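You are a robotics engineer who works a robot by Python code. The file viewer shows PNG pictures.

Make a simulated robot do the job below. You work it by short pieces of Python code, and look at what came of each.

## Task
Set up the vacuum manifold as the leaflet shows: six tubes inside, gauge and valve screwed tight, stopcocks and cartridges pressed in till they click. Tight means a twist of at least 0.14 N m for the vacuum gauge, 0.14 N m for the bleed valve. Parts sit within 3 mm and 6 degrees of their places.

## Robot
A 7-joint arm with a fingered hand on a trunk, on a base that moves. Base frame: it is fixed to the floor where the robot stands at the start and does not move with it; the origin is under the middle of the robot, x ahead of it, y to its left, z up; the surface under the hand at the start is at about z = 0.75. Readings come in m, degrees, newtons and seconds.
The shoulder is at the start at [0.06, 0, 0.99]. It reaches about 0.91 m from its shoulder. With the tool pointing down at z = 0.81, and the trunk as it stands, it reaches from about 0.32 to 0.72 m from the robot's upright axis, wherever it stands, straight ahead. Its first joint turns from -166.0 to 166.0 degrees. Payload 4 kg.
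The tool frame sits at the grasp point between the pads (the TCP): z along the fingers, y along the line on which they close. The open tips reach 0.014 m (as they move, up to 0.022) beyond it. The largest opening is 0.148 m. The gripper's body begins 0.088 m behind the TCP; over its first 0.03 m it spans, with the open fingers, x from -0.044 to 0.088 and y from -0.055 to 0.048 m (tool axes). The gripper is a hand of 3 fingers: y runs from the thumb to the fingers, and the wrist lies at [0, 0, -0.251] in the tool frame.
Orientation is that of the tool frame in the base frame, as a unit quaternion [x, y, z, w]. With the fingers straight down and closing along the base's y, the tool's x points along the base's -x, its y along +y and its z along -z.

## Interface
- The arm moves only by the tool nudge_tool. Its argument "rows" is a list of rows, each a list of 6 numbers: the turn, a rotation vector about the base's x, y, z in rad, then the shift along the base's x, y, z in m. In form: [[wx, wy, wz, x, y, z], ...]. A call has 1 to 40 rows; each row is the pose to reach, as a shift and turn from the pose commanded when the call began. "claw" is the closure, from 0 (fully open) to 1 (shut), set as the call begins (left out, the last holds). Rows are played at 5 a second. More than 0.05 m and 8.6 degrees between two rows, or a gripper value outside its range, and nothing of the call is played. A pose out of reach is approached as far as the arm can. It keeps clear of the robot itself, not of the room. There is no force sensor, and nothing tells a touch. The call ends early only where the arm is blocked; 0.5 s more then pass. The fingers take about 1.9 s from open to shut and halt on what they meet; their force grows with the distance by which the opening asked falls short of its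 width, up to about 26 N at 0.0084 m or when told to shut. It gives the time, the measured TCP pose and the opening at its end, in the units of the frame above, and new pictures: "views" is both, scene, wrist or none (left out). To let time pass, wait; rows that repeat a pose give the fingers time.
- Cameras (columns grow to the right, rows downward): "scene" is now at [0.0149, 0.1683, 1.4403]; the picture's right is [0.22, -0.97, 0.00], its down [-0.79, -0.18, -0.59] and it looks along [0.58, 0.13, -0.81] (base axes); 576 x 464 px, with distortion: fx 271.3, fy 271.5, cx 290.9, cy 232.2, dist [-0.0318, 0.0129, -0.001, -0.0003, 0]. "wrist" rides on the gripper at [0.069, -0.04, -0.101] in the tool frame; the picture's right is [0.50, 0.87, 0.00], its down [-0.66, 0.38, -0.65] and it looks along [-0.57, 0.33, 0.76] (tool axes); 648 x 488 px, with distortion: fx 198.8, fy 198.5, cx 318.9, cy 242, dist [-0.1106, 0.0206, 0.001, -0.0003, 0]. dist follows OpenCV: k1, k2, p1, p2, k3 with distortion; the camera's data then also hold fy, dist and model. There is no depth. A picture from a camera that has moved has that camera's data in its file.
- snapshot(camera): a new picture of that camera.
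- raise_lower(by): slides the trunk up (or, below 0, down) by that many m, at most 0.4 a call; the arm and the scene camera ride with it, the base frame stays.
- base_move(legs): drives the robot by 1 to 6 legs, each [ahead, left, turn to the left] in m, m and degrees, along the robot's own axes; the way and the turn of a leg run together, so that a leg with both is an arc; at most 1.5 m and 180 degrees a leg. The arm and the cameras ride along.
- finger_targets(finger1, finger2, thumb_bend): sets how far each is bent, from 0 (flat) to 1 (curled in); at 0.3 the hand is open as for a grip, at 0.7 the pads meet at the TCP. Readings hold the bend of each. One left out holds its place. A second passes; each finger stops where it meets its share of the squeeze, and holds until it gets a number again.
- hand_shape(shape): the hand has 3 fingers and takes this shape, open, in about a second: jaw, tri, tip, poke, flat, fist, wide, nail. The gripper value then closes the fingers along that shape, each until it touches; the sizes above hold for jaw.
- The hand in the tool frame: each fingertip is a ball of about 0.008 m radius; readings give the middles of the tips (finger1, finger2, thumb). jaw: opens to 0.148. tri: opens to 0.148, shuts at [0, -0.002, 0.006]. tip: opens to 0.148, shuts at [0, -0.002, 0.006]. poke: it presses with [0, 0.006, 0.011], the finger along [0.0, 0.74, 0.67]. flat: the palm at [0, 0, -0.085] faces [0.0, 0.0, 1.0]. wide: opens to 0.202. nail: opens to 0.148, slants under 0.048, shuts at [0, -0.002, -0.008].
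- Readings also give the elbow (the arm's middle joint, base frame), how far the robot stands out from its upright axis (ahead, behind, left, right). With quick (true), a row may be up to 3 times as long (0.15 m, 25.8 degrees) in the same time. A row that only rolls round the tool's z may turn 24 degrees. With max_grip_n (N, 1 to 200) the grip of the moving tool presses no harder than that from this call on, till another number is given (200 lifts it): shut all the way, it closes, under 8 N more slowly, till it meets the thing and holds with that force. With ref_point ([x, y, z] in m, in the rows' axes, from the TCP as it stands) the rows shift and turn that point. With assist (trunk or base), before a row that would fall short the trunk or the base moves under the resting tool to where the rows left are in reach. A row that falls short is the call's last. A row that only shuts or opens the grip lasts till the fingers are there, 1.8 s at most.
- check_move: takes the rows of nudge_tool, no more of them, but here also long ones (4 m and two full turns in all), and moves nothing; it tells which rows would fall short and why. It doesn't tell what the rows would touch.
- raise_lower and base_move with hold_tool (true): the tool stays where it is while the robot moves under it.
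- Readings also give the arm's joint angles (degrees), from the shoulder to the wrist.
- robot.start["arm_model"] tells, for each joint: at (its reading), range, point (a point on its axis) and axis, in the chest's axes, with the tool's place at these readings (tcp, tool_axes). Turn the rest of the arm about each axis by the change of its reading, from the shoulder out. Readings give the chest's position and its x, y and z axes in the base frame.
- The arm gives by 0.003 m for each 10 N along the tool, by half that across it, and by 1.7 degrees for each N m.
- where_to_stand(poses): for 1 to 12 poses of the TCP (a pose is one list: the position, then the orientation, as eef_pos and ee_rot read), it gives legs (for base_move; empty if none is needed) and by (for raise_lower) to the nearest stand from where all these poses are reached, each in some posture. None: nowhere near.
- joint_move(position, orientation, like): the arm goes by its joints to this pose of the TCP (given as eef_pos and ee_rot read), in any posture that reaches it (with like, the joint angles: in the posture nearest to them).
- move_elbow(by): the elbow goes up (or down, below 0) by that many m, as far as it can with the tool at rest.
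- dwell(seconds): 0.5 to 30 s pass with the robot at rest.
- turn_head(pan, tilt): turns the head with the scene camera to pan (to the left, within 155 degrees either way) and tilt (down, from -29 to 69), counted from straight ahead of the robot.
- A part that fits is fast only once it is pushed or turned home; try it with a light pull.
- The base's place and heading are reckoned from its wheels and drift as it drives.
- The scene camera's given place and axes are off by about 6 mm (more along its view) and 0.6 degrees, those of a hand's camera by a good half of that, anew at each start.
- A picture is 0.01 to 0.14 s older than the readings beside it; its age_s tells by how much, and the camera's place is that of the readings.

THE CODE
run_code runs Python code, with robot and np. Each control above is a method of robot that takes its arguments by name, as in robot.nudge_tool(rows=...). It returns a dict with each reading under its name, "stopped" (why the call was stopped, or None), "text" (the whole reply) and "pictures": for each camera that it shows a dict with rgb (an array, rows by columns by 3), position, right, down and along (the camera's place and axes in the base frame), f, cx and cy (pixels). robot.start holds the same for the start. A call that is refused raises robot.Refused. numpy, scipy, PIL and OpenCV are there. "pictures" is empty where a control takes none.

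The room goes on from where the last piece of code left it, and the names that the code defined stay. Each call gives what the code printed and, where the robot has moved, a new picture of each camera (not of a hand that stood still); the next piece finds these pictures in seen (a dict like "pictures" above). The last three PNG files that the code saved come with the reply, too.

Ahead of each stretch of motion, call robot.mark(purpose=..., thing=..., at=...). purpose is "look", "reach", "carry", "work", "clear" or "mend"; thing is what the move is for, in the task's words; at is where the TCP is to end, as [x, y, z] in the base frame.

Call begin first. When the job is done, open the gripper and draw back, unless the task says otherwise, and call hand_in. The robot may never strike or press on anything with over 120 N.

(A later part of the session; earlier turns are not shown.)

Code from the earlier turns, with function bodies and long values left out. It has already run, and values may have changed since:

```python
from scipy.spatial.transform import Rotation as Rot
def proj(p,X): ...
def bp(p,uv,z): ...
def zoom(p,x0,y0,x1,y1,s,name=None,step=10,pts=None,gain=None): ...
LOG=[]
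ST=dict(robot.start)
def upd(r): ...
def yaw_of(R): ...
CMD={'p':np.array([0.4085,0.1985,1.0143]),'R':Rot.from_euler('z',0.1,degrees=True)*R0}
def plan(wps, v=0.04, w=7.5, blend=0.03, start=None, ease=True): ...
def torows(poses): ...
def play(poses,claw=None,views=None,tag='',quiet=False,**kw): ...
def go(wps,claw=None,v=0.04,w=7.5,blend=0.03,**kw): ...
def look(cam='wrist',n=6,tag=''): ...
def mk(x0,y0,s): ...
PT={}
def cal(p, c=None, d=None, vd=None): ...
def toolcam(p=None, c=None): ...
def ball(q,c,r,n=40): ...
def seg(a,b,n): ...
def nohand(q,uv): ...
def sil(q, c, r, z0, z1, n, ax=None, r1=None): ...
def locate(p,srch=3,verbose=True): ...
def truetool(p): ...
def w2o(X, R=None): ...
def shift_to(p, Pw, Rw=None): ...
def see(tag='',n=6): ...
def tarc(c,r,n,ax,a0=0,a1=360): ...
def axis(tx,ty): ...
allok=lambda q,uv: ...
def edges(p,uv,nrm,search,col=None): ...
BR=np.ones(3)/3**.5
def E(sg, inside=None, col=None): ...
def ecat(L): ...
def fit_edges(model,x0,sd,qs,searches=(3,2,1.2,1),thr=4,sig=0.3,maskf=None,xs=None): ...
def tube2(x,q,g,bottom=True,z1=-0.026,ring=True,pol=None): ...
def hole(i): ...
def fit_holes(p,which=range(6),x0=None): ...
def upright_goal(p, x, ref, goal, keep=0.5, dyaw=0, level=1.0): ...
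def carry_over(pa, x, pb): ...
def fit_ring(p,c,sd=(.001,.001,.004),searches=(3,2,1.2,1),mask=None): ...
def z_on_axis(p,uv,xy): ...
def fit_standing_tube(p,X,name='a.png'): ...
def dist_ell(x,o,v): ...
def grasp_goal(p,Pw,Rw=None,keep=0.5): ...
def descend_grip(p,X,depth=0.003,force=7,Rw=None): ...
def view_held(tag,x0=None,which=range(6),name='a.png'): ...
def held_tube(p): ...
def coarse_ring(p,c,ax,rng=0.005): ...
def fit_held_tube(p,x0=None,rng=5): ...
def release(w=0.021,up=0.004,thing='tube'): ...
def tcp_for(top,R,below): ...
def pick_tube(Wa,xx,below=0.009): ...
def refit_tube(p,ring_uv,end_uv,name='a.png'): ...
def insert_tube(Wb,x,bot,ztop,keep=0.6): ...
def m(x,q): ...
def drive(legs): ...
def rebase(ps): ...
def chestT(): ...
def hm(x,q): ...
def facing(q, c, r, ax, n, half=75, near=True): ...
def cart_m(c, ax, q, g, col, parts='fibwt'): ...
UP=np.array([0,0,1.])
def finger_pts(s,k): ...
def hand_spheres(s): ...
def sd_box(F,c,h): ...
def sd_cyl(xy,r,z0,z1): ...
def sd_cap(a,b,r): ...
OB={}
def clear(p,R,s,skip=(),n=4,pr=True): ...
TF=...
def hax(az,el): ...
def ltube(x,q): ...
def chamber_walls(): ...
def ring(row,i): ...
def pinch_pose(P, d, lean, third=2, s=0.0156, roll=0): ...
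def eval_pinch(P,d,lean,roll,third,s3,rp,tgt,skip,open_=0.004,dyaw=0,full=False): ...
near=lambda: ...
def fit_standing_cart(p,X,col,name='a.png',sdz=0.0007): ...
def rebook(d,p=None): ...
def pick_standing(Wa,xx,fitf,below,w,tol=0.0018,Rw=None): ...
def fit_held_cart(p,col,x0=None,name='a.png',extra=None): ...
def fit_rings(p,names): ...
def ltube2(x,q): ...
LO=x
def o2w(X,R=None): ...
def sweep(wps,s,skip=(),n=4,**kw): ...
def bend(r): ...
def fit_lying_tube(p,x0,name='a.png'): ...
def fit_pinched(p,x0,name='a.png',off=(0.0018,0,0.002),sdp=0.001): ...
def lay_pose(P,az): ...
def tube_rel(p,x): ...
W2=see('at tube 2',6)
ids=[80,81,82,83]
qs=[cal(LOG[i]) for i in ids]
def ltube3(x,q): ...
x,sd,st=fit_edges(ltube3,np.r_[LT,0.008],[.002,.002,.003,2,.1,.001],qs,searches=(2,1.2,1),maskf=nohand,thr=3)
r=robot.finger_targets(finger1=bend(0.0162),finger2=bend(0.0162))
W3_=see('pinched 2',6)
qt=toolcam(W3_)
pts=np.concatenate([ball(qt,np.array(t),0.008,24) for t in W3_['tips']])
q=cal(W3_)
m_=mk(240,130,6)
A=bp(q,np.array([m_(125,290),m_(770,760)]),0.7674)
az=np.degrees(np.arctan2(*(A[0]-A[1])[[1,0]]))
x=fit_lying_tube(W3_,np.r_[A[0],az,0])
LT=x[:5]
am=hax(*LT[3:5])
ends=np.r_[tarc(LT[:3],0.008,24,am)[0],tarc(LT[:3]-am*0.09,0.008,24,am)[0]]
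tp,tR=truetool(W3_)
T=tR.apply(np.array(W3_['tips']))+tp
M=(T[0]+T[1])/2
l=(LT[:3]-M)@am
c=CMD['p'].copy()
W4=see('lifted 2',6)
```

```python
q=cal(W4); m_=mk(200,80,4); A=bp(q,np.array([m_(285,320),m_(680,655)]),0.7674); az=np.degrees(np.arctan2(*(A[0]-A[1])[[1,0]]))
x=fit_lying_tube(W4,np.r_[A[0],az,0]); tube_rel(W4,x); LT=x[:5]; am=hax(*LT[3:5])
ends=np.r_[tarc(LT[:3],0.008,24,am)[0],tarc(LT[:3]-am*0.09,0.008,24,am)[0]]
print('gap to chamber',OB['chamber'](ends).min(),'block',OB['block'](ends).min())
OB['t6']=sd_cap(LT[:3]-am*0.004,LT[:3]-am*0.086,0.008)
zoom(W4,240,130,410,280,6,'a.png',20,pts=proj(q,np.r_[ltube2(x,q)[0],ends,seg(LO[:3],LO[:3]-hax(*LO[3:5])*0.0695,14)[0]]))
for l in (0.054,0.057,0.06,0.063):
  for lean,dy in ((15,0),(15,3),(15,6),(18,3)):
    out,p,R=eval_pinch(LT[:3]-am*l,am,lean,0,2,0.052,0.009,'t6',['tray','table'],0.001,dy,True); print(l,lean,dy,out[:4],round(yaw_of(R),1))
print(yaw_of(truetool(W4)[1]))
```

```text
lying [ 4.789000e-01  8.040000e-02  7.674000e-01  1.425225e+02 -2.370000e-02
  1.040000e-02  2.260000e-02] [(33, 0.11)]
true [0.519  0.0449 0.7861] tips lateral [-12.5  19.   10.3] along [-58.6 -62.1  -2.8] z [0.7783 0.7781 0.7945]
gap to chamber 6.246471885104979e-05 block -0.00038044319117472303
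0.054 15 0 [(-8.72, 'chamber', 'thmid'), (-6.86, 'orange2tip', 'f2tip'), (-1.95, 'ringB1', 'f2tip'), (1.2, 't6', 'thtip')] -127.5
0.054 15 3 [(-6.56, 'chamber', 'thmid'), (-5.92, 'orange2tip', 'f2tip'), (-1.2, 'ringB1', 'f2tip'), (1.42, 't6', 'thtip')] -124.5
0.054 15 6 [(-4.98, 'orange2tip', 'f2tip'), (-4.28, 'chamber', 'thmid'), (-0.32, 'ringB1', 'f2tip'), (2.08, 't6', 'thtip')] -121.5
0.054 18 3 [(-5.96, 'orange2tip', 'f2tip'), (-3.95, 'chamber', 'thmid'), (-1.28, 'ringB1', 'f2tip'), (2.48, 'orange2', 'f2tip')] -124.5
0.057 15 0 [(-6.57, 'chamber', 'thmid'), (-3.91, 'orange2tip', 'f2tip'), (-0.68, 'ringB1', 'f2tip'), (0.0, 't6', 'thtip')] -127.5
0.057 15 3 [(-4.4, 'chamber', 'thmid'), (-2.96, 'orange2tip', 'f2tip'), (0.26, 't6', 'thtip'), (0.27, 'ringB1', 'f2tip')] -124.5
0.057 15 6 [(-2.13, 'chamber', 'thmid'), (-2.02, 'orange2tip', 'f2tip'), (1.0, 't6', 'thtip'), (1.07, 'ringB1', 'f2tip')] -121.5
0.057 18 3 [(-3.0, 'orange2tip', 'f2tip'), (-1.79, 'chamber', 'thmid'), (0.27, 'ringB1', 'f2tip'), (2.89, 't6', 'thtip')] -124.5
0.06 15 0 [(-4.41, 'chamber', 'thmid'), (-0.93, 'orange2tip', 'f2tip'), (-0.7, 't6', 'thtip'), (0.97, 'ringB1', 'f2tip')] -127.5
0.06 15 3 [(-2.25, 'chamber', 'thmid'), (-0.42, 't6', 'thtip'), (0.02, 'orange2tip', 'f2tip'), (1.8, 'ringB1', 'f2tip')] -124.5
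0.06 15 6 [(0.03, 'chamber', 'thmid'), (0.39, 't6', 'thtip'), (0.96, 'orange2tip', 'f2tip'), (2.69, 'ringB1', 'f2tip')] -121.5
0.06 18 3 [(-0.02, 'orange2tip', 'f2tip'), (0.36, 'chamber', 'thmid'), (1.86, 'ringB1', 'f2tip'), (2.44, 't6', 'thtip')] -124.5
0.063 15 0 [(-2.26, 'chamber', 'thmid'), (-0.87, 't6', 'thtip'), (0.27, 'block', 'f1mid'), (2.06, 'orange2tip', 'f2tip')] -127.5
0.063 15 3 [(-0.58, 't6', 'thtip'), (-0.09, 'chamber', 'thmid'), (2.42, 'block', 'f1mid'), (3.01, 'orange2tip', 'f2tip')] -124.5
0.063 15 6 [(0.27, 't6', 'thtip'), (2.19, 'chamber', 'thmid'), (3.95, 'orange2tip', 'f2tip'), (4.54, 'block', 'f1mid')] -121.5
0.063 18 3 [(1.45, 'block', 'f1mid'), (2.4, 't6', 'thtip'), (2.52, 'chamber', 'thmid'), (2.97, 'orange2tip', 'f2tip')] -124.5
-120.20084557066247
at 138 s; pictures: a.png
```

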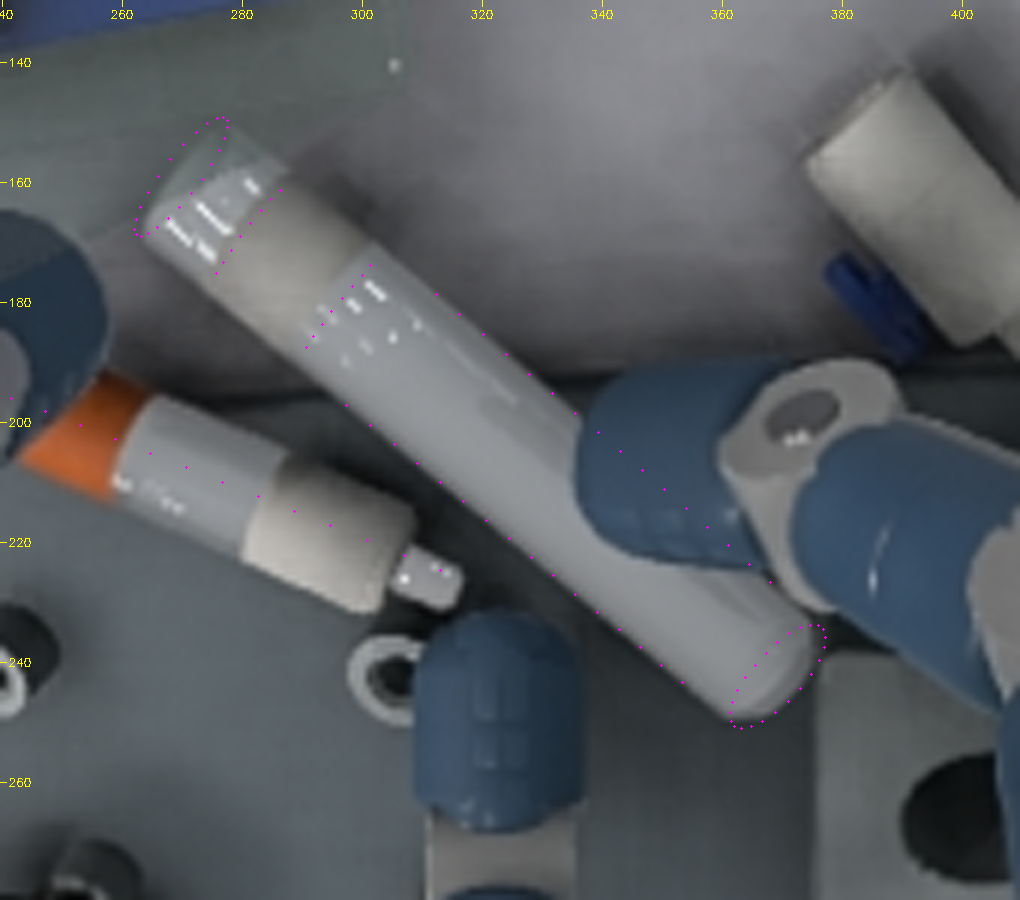

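```python
out,Pp,Rp=eval_pinch(LT[:3]-am*0.0625,am,17,0,2,0.052,0.009,'t6',[],0.001,6,True); print(out[:7])
Tz=(Rp.apply(np.array([finger_pts(0.021,k)[0] for k in(0,1)]))+Pp)
Pp=Pp+[0,0,0.7682-Tz[:,2].mean()]+np.cross(UP,am)*0.0005
pc,R=grasp_goal(W4,Pp,Rp,keep=0.7); print(pc-CMD['p'])
robot.mark(purpose='mend',thing='tube',at=pc.tolist())
r=robot.finger_targets(finger1=bend(0.021),finger2=bend(0.021)); upd(r); print(r['fingertips'])
go([(pc+[0,0,0.008],R),(pc,R,0.003)],v=0.005,blend=0.002)
W2=see('at tube 3',6); x=fit_lying_tube(W2,LT); tube_rel(W2,x); print(Pp,ST['fingertips'])
qt=toolcam(W2); pts=np.concatenate([ball(qt,np.array(t),0.008,24) for t in W2['tips']])
zoom(W2,240,130,410,280,6,'a.png',20,pts=np.r_[pts,proj(cal(W2),ltube2(x,cal(W2))[0])],gain=True)
```

```text
[(2.15, 't6', 'thtip'), (2.88, 'tray', 'f1tip'), (3.43, 'orange2tip', 'f2tip'), (3.45, 'chamber', 'thmid'), (4.28, 'block', 'f1mid'), (4.34, 'ringB1', 'f2tip'), (8.84, 'lyingSC', 'f1tip')]
[ 0.00421351  0.00061315 -0.00917385]
[[0.0184, 0.0112, 0.006], [-0.0183, 0.0105, 0.0064], [0.0, -0.0514, 0.0051]]
t 139.8 cmd [0.5235 0.0456 0.7765] err mm [-0.1 -0.5 -0.7] deg [-0.38  0.14 -0.3 ] w 0.0505 J [-26.2, 43.0, -16.0, 92.0, 25.6, 61.4, 29.3] chest z 0.9897
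view 86 pts 7 med 0.26 [ 0.2 -0.4 -0.8] [ 0.   -0.04 -0.04]
lying [ 4.790000e-01  8.060000e-02  7.675000e-01  1.423547e+02 -4.210000e-02
  1.040000e-02  2.260000e-02] [(26, 0.08)]
true [0.5217 0.0439 0.7767] tips lateral [-16.2  20.3   8.3] along [-63.2 -66.3  -5.8] z [0.7676 0.7677 0.7866]
[0.52284672 0.04525398 0.77681302] [[0.0184, 0.0112, 0.006], [-0.0183, 0.0105, 0.0064], [0.0, -0.0514, 0.0051]]
at 140 s; pictures: scene, wrist, a.png
```

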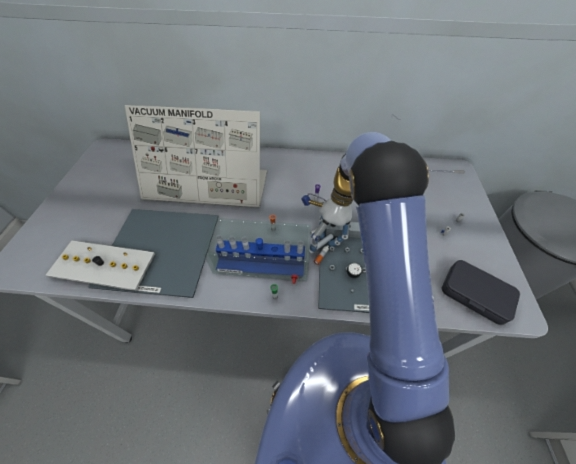

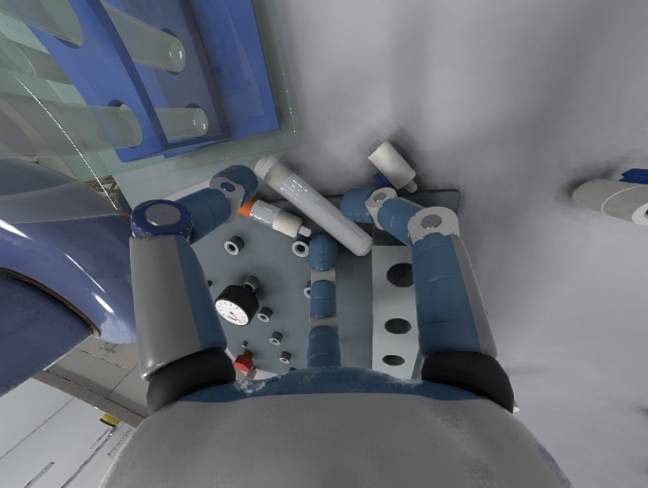

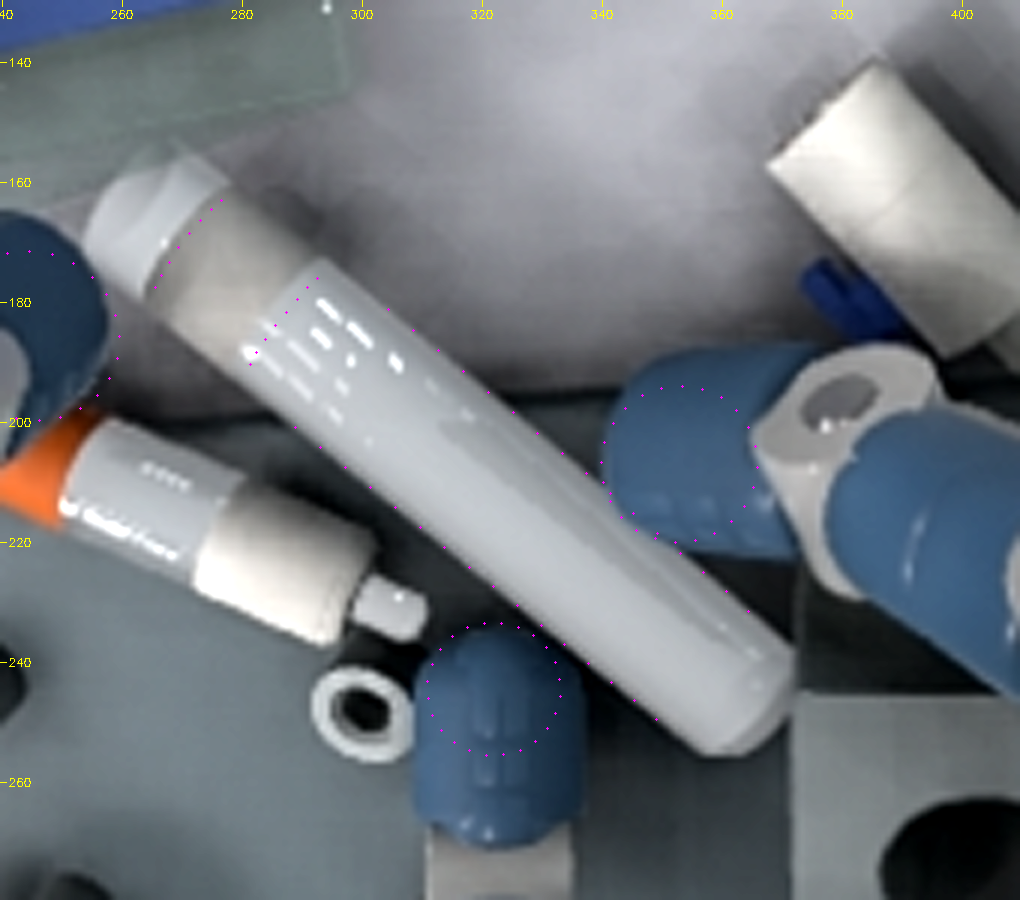

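```python
r=robot.finger_targets(finger1=bend(0.015),finger2=bend(0.015)); upd(r); print(r['fingertips'],r['bend'])
W3_=see('pinched 3',6)
q=cal(W3_); tp,tR=truetool(W3_); T=tR.apply(np.array(W3_['tips']))+tp; M=(T[0]+T[1])/2
best=None
for az in (143,145,147,149):
    x=fit_lying_tube(W3_,np.r_[M[:2]+hax(az,0)[:2]*0.0625,0.7674,az,0])
tube_rel(W3_,x)
qt=toolcam(W3_); pts=np.concatenate([ball(qt,np.array(t),0.008,24) for t in W3_['tips']])
zoom(W3_,240,130,410,280,6,'a.png',20,pts=np.r_[pts,proj(cal(W3_),ltube2(x,cal(W3_))[0])],gain=True)
```

```text
[[0.0126, 0.0073, 0.0063], [-0.0138, 0.0068, 0.0056], [0.0, -0.0514, 0.0051]] [0.67, 0.66, 0.46]
view 87 pts 6 med 0.34 [ 0.2 -0.4 -0.8] [ 0.   -0.03 -0.04]
lying [ 4.768000e-01  7.780000e-02  7.674000e-01  1.434032e+02 -1.930000e-02
  1.050000e-02  2.250000e-02] [(19, 0.11)]
lying [ 4.758000e-01  7.860000e-02  7.674000e-01  1.434001e+02 -3.760000e-02
  1.040000e-02  2.260000e-02] [(20, 0.12)]
lying [4.721000e-01 7.350000e-02 7.674000e-01 1.477415e+02 4.220000e-02
 1.040000e-02 2.260000e-02] [(12, 0.2)]
lying [ 4.71300e-01  7.40000e-02  7.67400e-01  1.47899e+02 -4.10000e-03
  1.05000e-02  2.25000e-02] [(9, 0.08)]
true [0.5216 0.0439 0.7768] tips lateral [-13.8  12.6  -0.8] along [-63.7 -63.7  -7.9] z [0.7686 0.7696 0.7867]
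at 141 s; pictures: scene, wrist, a.png
```

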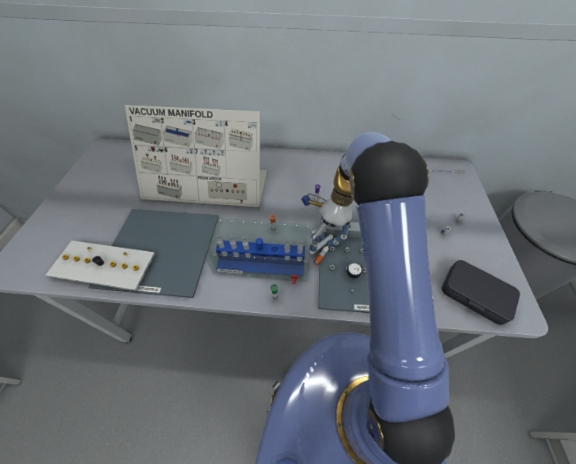

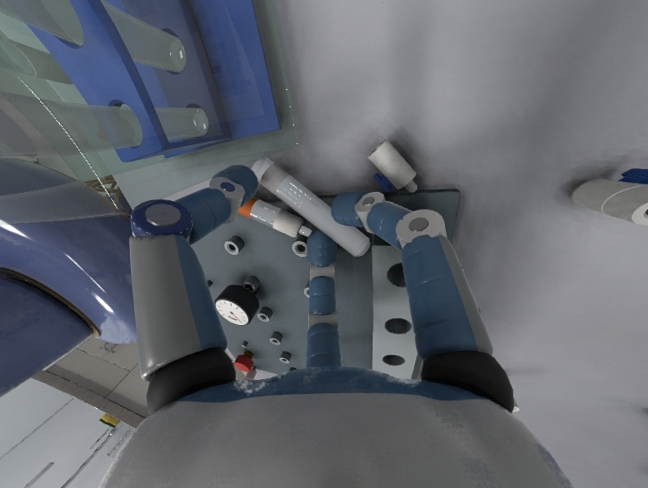

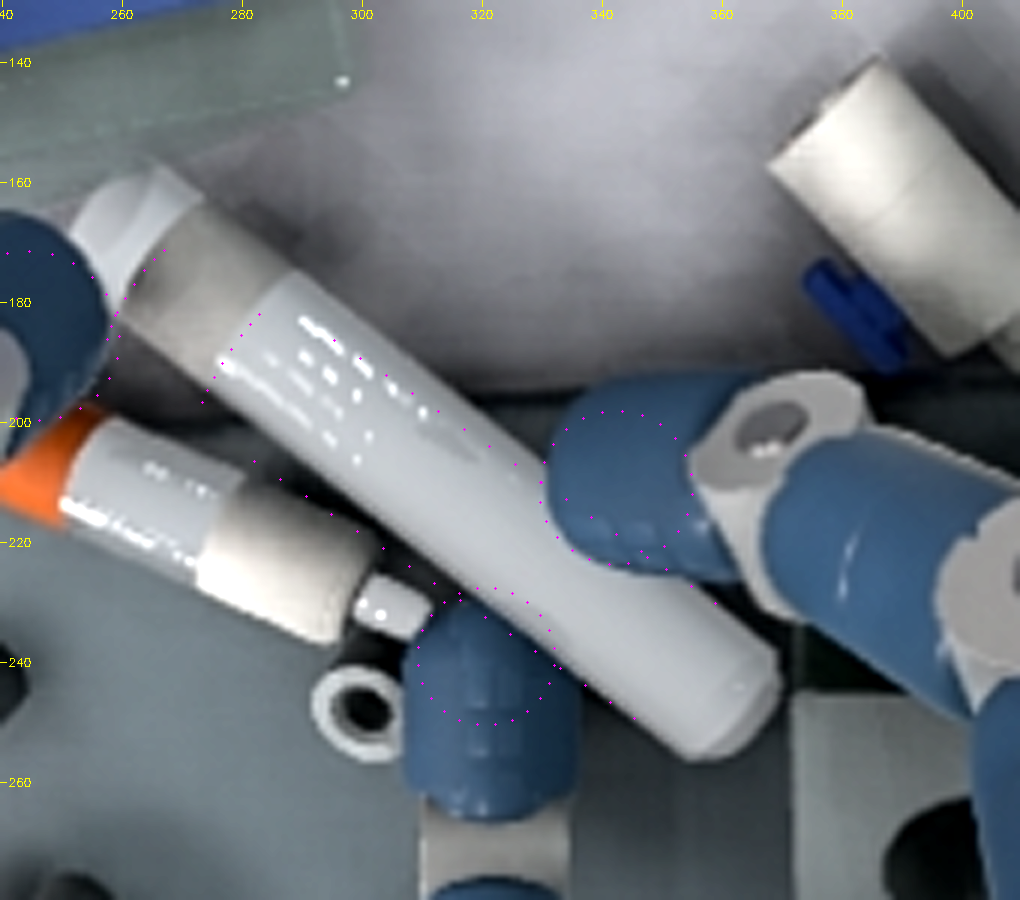

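```python
x=fit_lying_tube(W3_,np.r_[0.4758,0.0786,0.7674,143.4,0]); tube_rel(W3_,x); l=(x[:3]-M)@hax(*x[3:5])
c=CMD['p'].copy(); robot.mark(purpose='mend',thing='tube',at=(c+[0,0,0.012]).tolist())
play([(c+[0,0,-0.001],CMD['R'])]+[(c+[0,0,-0.002],CMD['R'])]*4)
Wt=see('seated',3); print(ST['fingertips']); x2=fit_lying_tube(Wt,x); tube_rel(Wt,x2)
```

```text
lying [ 4.758000e-01  7.860000e-02  7.675000e-01  1.434257e+02 -2.660000e-02
  1.040000e-02  2.260000e-02] [(20, 0.11)]
true [0.5216 0.0439 0.7768] tips lateral [-12.4  13.9   4.9] along [-61.6 -63.6  -7. ] z [0.7686 0.7696 0.7867]
t 142.5 cmd [0.5235 0.0456 0.7745] err mm [-0.1 -0.5  0.1] deg [-0.35  0.13 -0.15] w 0.0474 J [-26.2, 43.1, -15.9, 92.0, 25.6, 61.3, 29.2] chest z 0.9897
view 88 pts 7 med 0.40 [1.1 0.3 0. ] [-0.   -0.04 -0.03]
[[0.014, 0.0077, 0.006], [-0.0142, 0.0081, 0.0063], [0.0, -0.0514, 0.0051]]
lying [ 4.761000e-01  7.820000e-02  7.675000e-01  1.446272e+02 -2.150000e-02
  1.040000e-02  2.260000e-02] [(19, 0.07)]
true [0.5219 0.0439 0.7756] tips lateral [-12.9  15.3   4.8] along [-61.9 -64.1  -6.6] z [0.7676 0.7673 0.7854]
at 142 s; pictures: scene, wrist
```

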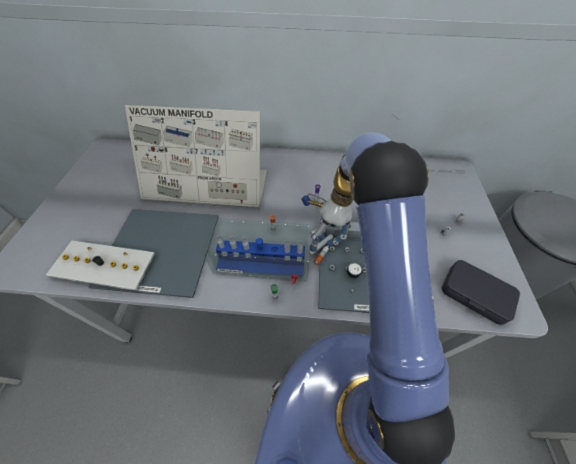

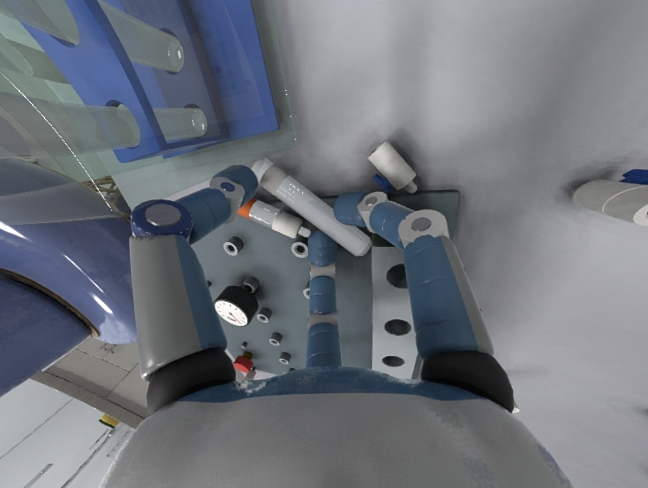

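```python
c=CMD['p'].copy()
go([(c+[0,0,0.004],CMD['R']),(c+[-0.0015,-0.002,0.015],CMD['R'])],v=0.004,blend=0.001)
W4=see('lifted 3',6); print(ST['fingertips'],ST['bend'])
y=fit_pinched(W4,[144.6,0,0.063],off=(0.001,0,0))
```

```text
t 143.8 cmd [0.522  0.0436 0.7895] err mm [ 1.3 -2.6  1.1] deg [-0.52  0.19 -0.22] w 0.0477 J [-26.1, 41.6, -16.2, 92.1, 25.0, 62.7, 29.5] chest z 0.9897
view 89 pts 6 med 0.33 [0.3 1.1 0.3] [ 0.06 -0.02 -0.03]
[[0.013, 0.0089, 0.0081], [-0.0145, 0.0086, 0.0069], [0.0, -0.0514, 0.0051]] [0.65, 0.65, 0.46]
pinched [ 5.272000e-01  3.860000e-02  7.775000e-01  1.472626e+02 -4.154500e+00
  6.300000e-02] [6.0000e-04 5.0000e-04 7.0000e-04 6.2660e-01 1.0251e+00 7.0000e-04] [(21, 0.13)] off mid (tool) [1.5 0.5 1.2] axis in tool [ 0.021 -0.935  0.354]
at 144 s; pictures: scene, wrist, a.png
```

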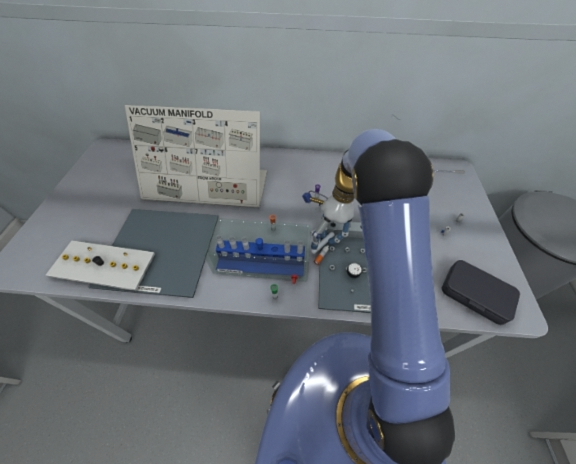

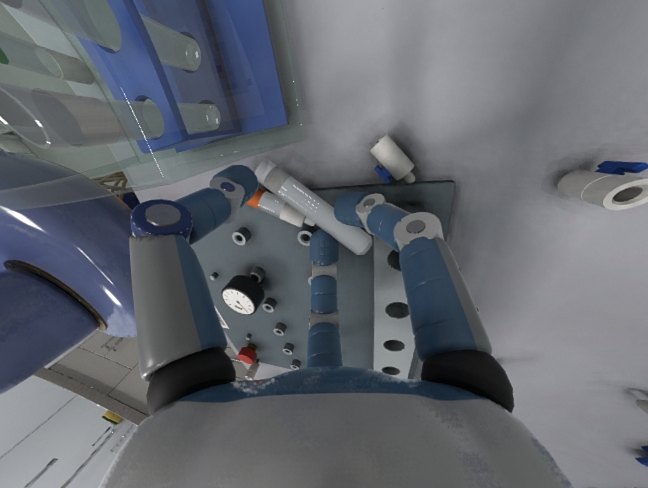

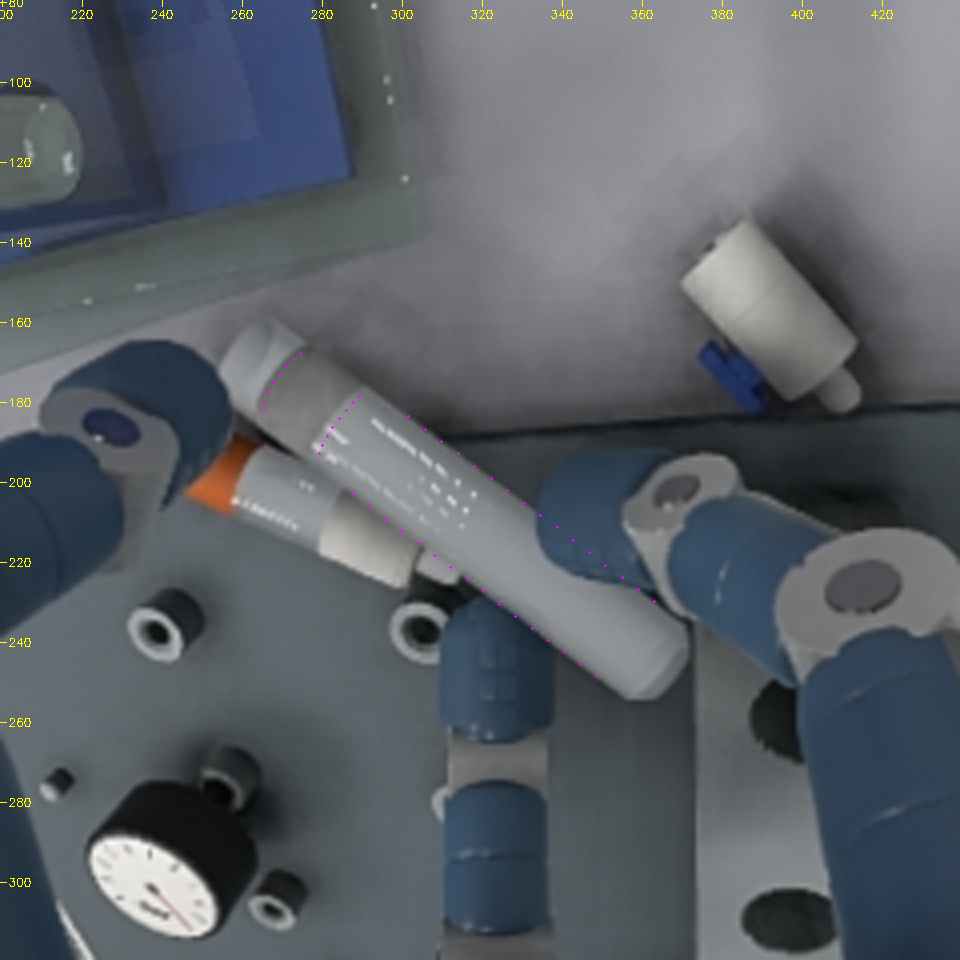

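```python
tp,tR=truetool(W4); PIN=dict(P=tR.inv().apply(y[:3]-tp),a=tR.inv().apply(hax(y[3],y[4])))
def lay_pose(P,az):
    R=Rot.from_euler('z',az-y[3],degrees=True)*tR
    return np.array(P)-R.apply(PIN['P']),R
print(TF.l(np.array([y[:3],[0.435,-0.052,0]])),TF.yaw)
for loc,z in (((0.083,-0.04),0.783),((0.08,-0.05),0.783),((0.08,-0.05),0.779),((0.0325,-0.05),0.783),((0.0325,-0.05),0.768),((0.038,-0.05),0.768)):
    pl,Rl=lay_pose(TF.w([*loc,z]),98.4); print(loc,z,pl.round(4),end=' '); clear(pl,Rl,[0.0155,0.0155,0.052],skip=('t6',),n=5)
pl,Rl=lay_pose(TF.w([0.08,-0.05,0.784]),98.4); pc,R=shift_to(W4,pl,Rl)
c=CMD['p'].copy(); Rc0=CMD['R']; rv=(R*Rc0.inv()).as_rotvec()
def at(f,fr,dz): return (c+(pc-c)*[f,f,0]+[0,0,dz],Rot.from_rotvec(rv*fr)*Rc0)
dz=pc[2]-c[2]; poses=[at(0.1,0.15,dz*0.8),at(0.4,0.5,dz*1.3),at(0.8,0.85,dz*1.2),at(1,1,dz)]
sweep(poses,[0.0155,0.0155,0.052],skip=('t6',),n=6,blend=0)
for p_,R_ in plan(poses,v=0.008,w=4,blend=0,ease=False):
    pw,Rw=o2w(p_,R_); X=pw+Rw.apply(PIN['P']+np.linspace(-0.022,0.058,12)[:,None]*PIN['a'])
    print(sorted([(round(float(f(X).min()-0.008)*1000,1),k) for k,f in OB.items() if k!='t6'])[:3])
print(robot.check_move(rows=torows(poses))['text'])
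```

```text
[[ 0.09257032  0.01602817  0.77754851]
 [-0.01179847 -0.06015482  0.        ]] 8.378312815104744
(0.083, -0.04) 0.783 [ 0.5241 -0.0121  0.794 ] [(0.8, 'block', 'f1tip'), (8.8, 'ringB2', 'f2tip'), (19.1, 'tray', 'f1tip'), (25.6, 'orange2', 'thtip'), (26.6, 'table', 'f1tip')]
(0.08, -0.05) 0.783 [ 0.5226 -0.0224  0.794 ] [(2.9, 'block', 'f1tip'), (8.8, 'ringB2', 'f2tip'), (19.1, 'tray', 'f1tip'), (26.0, 'orange2', 'thtip'), (26.6, 'orange2tip', 'thtip')]
(0.08, -0.05) 0.779 [ 0.5226 -0.0224  0.79  ] [(0.9, 'block', 'f1tip'), (4.8, 'ringB2', 'f2tip'), (15.1, 'tray', 'f1tip'), (22.6, 'orange2', 'thtip'), (22.6, 'table', 'f1tip')]
(0.0325, -0.05) 0.783 [ 0.4756 -0.0294  0.794 ] [(-6.4, 'gauge', 'f2tip'), (12.7, 'ringA2', 'f2tip'), (13.4, 'ringB2', 'f1tip'), (19.1, 'tray', 'f1tip'), (26.6, 'table', 'f1tip')]
(0.0325, -0.05) 0.768 [ 0.4756 -0.0294  0.779 ] [(-15.5, 'gauge', 'f2tip'), (2.8, 'ringA2', 'f2tip'), (3.5, 'ringB2', 'f1tip'), (4.1, 'tray', 'f1tip'), (11.6, 'table', 'f1tip')]
(0.038, -0.05) 0.768 [ 0.4811 -0.0286  0.779 ] [(-10.6, 'gauge', 'f2tip'), (-0.7, 'ringB2', 'f1tip'), (4.1, 'tray', 'f1tip'), (7.1, 'ringA2', 'f2tip'), (11.6, 'table', 'f1tip')]
[(-4.0, 'block', 'f1tip', 0.08), (6.5, 'chamber', 'thmid', 0.0), (9.4, 'orange2tip', 'f2tip', 0.0), (9.5, 'ringB1', 'f2tip', 0.0), (10.6, 'ringB2', 'f2tip', 0.96), (13.9, 'orange2', 'f2tip', 0.0)]
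[(4.1, 'block'), (5.4, 'orange2'), (7.3, 'chamber')]
[(5.8, 'block'), (6.0, 'orange2'), (8.3, 'chamber')]
[(5.3, 'orange2'), (7.7, 'block'), (8.3, 'orange2tip')]
[(5.1, 'orange2'), (7.8, 'orange2tip'), (9.7, 'block')]
[(4.7, 'orange2'), (7.8, 'orange2tip'), (11.8, 'block')]
[(4.9, 'orange2'), (8.1, 'orange2tip'), (11.4, 'ringB1')]
[(4.7, 'orange2'), (7.9, 'orange2tip'), (10.4, 'ringB1')]
[(4.2, 'orange2'), (7.3, 'orange2tip'), (9.4, 'ringB1')]
[(3.9, 'orange2'), (6.9, 'orange2tip'), (8.5, 'ringB1')]
[(4.3, 'orange2'), (6.5, 'orange2tip'), (8.0, 'ringB1')]
[(4.7, 'orange2'), (5.9, 'orange2tip'), (7.8, 'ringB1')]
[(5.1, 'orange2tip'), (6.3, 'orange2'), (7.0, 'ringB1')]
[(5.8, 'orange2tip'), (6.8, 'ringB1'), (9.7, 'orange2')]
every row is in reach
fingertips at the last pose, as now bent (base frame): [[0.537, -0.026, 0.786], [0.511, -0.03, 0.787], [0.515, 0.029, 0.805]]
at 144 s; pictures: scene, wrist
```

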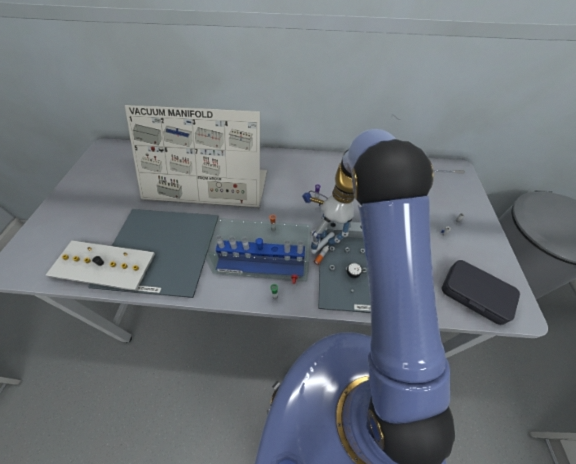

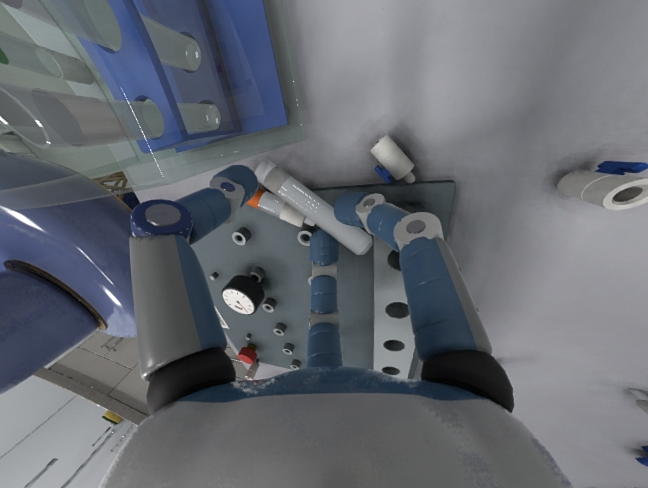

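```python
def lay_pose2(P,az,roll=0,pitch=0):
    a=hax(az,0); n=np.cross(UP,a)
    R=Rot.from_rotvec(a*np.radians(roll))*Rot.from_rotvec(-n*np.radians(pitch))*Rot.from_euler('z',az-y[3],degrees=True)*tR
    return np.array(P)-R.apply(PIN['P']),R
def tube_clear(pw,Rw):
    X=pw+Rw.apply(PIN['P']+np.linspace(-0.022,0.058,12)[:,None]*PIN['a'])
    return sorted([(round(float(f(X).min()-0.008)*1000,1),k) for k,f in OB.items() if k!='t6'])[:2]
for roll in (0,-10,-18,10):
  for z in (0.778,0.773):
    pl,Rl=lay_pose2(TF.w([0.0825,-0.061,z]),98.4,roll,2); print(roll,z,Rl.apply([0,0,-1]).round(2),tube_clear(pl,Rl),end=' '); clear(pl,Rl,[0.0155,0.0155,0.052],skip=('t6',),n=3)
```

```text
0 0.778 [ 0.06 -0.31  0.95] [(5.1, 'ringB1'), (5.9, 'ringB2')] [(-2.0, 'block', 'f1tip'), (6.6, 'ringB2', 'f2tip'), (14.2, 'tray', 'f1tip')]
0 0.773 [ 0.06 -0.31  0.95] [(3.4, 'ringB1'), (3.5, 'ringB2')] [(-4.4, 'block', 'f1mid'), (2.9, 'ringB2', 'f2tip'), (9.2, 'tray', 'f1tip')]
-10 0.778 [-0.11 -0.34  0.94] [(5.5, 'ringB1'), (6.0, 'ringB2')] [(3.5, 'block', 'f1tip'), (4.6, 'ringB2', 'f2tip'), (11.8, 'tray', 'f2tip')]
-10 0.773 [-0.11 -0.34  0.94] [(3.6, 'ringB2'), (3.8, 'ringB1')] [(1.4, 'ringB2', 'f2tip'), (1.5, 'block', 'f1tip'), (6.8, 'tray', 'f2tip')]
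-18 0.778 [-0.23 -0.36  0.9 ] [(5.8, 'ringB1'), (6.0, 'ringB2')] [(3.1, 'ringB2', 'f2tip'), (8.3, 'block', 'f1tip'), (9.8, 'tray', 'f2tip')]
-18 0.773 [-0.23 -0.36  0.9 ] [(3.7, 'ringB2'), (4.1, 'ringB1')] [(0.6, 'ringB2', 'f2tip'), (4.8, 'tray', 'f2tip'), (5.9, 'block', 'f1tip')]
10 0.778 [ 0.22 -0.29  0.93] [(4.8, 'ringB1'), (5.8, 'ringB2')] [(-7.8, 'block', 'f1mid'), (8.7, 'ringB2', 'f2tip'), (11.9, 'tray', 'f1tip')]
10 0.773 [ 0.22 -0.29  0.93] [(3.0, 'ringB1'), (3.5, 'ringB2')] [(-9.2, 'block', 'f1mid'), (4.7, 'ringB2', 'f2tip'), (6.9, 'tray', 'f1tip')]
at 144 s; pictures: none, as the robot has not moved
```

```python
keys=[((0.087,0.014,0.786),143,-6),((0.082,-0.002,0.790),130,-12),((0.081,-0.028,0.790),114,-15),((0.082,-0.053,0.786),102,-15),((0.082,-0.063,0.782),98.4,-15)]
poses=[shift_to(W4,*lay_pose2(TF.w(list(P)),az,ro,2)) for P,az,ro in keys]
sweep(poses,[0.0155,0.0155,0.052],skip=('t6',),n=6,blend=0)
print([tube_clear(*o2w(p_,R_))[0] for p_,R_ in plan(poses,v=0.008,w=4,blend=0,ease=False)])
rows=np.array(torows(poses)); print(rows.round(3)); print(robot.check_move(rows=rows.tolist())['text'])
```

```text
[(0.7, 'block', 'f1tip', 0.0), (7.6, 'ringB2', 'f2tip', 0.93), (7.8, 'chamber', 'thmid', 0.0), (8.9, 'orange2tip', 'f2tip', 0.0), (9.5, 'ringB1', 'f2tip', 0.0), (12.9, 'orange2', 'f2tip', 0.0)]
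[(5.8, 'chamber'), (5.4, 'chamber'), (7.3, 'chamber'), (8.2, 'orange2'), (8.3, 'orange2'), (8.4, 'orange2'), (7.8, 'orange2'), (7.7, 'orange2'), (7.8, 'orange2'), (7.6, 'orange2'), (7.1, 'orange2'), (9.2, 'orange2tip'), (9.1, 'ringB1'), (8.1, 'ringB1')]
[[ 0.106 -0.031 -0.072 -0.005 -0.004  0.009]
 [ 0.181 -0.113 -0.296 -0.008 -0.02   0.012]
 [ 0.199 -0.179 -0.573 -0.005 -0.044  0.012]
 [ 0.182 -0.201 -0.781  0.    -0.068  0.008]
 [ 0.176 -0.208 -0.843  0.002 -0.077  0.004]]
every row is in reach
fingertips at the last pose, as now bent (base frame): [[0.54, -0.038, 0.787], [0.515, -0.043, 0.781], [0.513, 0.015, 0.804]]
at 144 s; pictures: scene, wrist
```

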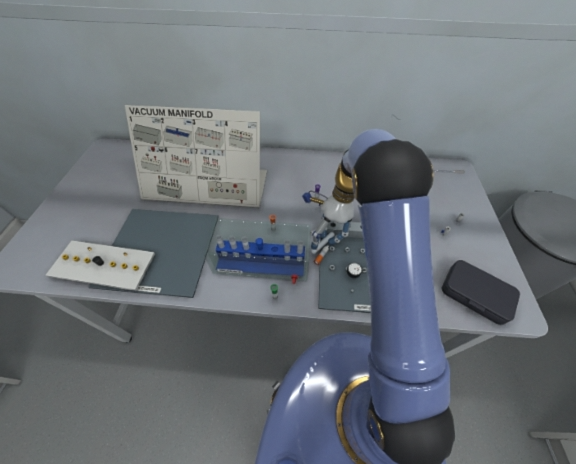

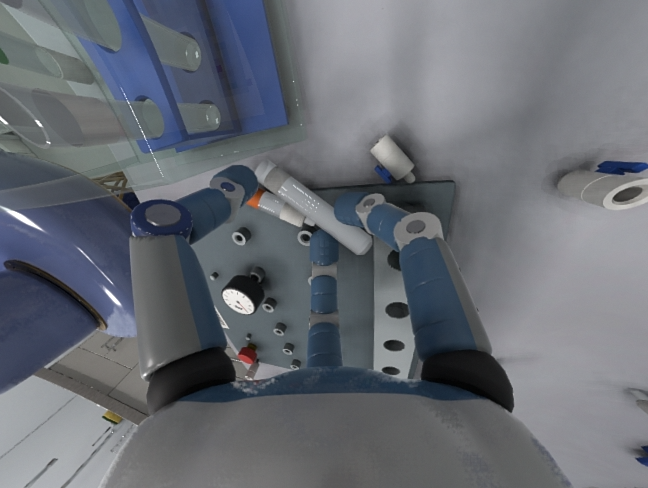

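```python
robot.mark(purpose='mend',thing='tube',at=poses[-1][0].tolist())
ps=plan(poses,v=0.03,w=8.2,blend=0,ease=False); print(len(ps))
play(ps)
W5=see('in lane',6); print(ST['fingertips'],ST['bend'])
y2=fit_pinched(W5,[98.4,-2,0.063],off=(0.001,0,0.001))
```

```text
7
t 145.7 cmd [ 0.5241 -0.0336  0.7936] err mm [-0.  -2.   1.4] deg [ 0.06  0.26 -0.01] w 0.0469 J [-13.1, 26.6, -15.4, 121.2, 55.5, 34.3, 30.4] chest z 0.9897
view 90 pts 7 med 0.20 [ 1.5  1.4 -0.2] [ 0.05 -0.04 -0.06]
[[0.0146, 0.0079, 0.0054], [-0.0148, 0.0084, 0.0061], [0.0, -0.0514, 0.0051]] [0.66, 0.66, 0.46]
pinched [ 5.27900e-01 -3.89000e-02  7.86400e-01  9.70461e+01 -1.23890e+00
  6.36000e-02] [6.0000e-04 8.0000e-04 9.0000e-04 2.4750e+00 2.7153e+00 8.0000e-04] [(2, 0.03)] off mid (tool) [ 1.5 -0.5  1.2] axis in tool [ 0.04  -0.935  0.352]
at 146 s; pictures: scene, wrist, a.png
```

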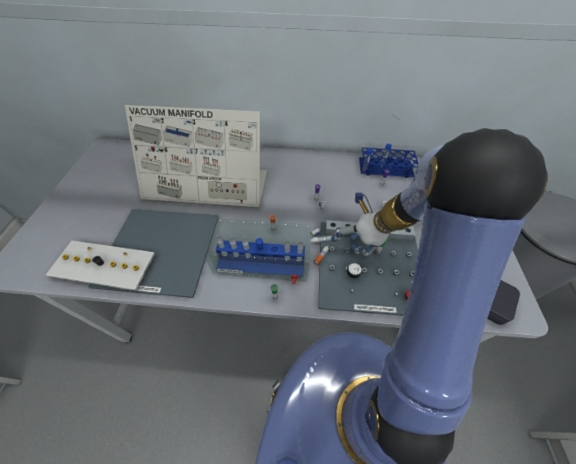

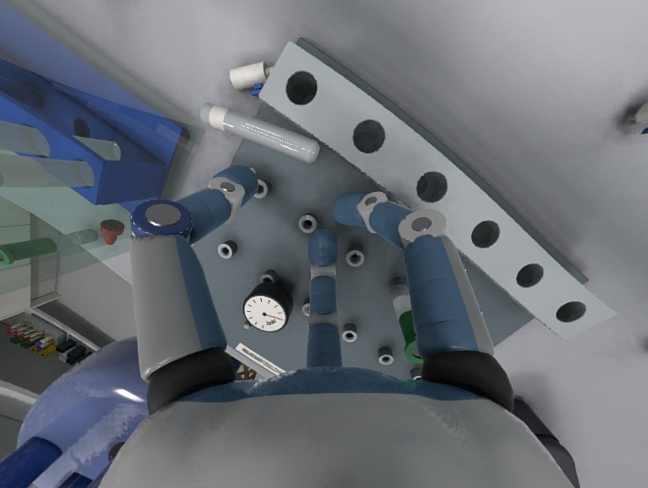

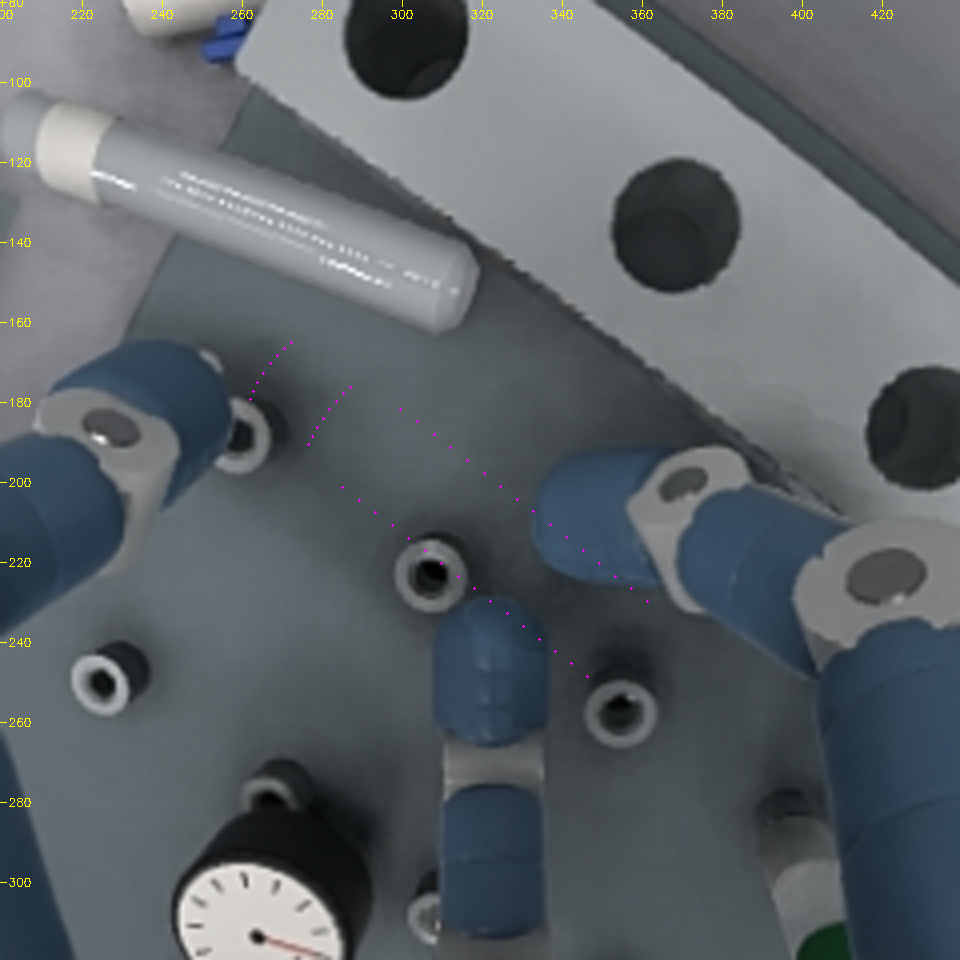

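```python
q=cal(W5); A=bp(q,np.array([[201,112],[316,151]]),0.7674); az=np.degrees(np.arctan2(*(A[0]-A[1])[[1,0]])); print(A,az)
x=fit_lying_tube(W5,np.r_[A[0],az,0]); LT=x[:5]; am=hax(*LT[3:5])
OB['t6']=sd_cap(LT[:3]-am*0.004,LT[:3]-am*0.086,0.008)
ends=np.r_[tarc(LT[:3],0.008,24,am)[0],tarc(LT[:3]-am*0.09,0.008,24,am)[0]]
print('gap to chamber',OB['chamber'](ends).min(),'block',OB['block'](ends).min(),'local',TF.l(np.array([LT[:3],LT[:3]-am*0.09])).round(4))
S=look('scene',6); locate(S)
zoom(W5,160,40,360,220,5,'a.png',20,pts=proj(q,np.r_[ltube2(x,q)[0],ends]))
zoom(S,280,185,370,285,9,'b.png',10,pts=proj(cal(S),ends))
print(OB['tray'].__closure__[1].cell_contents,OB['tray'].__closure__[2].cell_contents)
```

```text
[[0.51494916 0.09059355 0.7674    ]
 [0.5523084  0.00407778 0.7674    ]] 113.35565127447937
lying [5.163000e-01 8.900000e-02 7.673000e-01 1.121475e+02 4.120000e-02
 1.100000e-02 2.200000e-02] [(40, 0.17)]
gap to chamber 0.00574048325710726 block 0.0006176972779519257 local [[ 0.0892  0.0675  0.7673]
 [ 0.1106 -0.0199  0.7672]]
view 91 pts 48 med 0.10 [-0.1  0.   0.3] [0.02 0.01 0.03]
[0.026, -0.115, 0.75] [0.144, 0.149, 0.0085]
at 146 s; pictures: a.png, b.png
```

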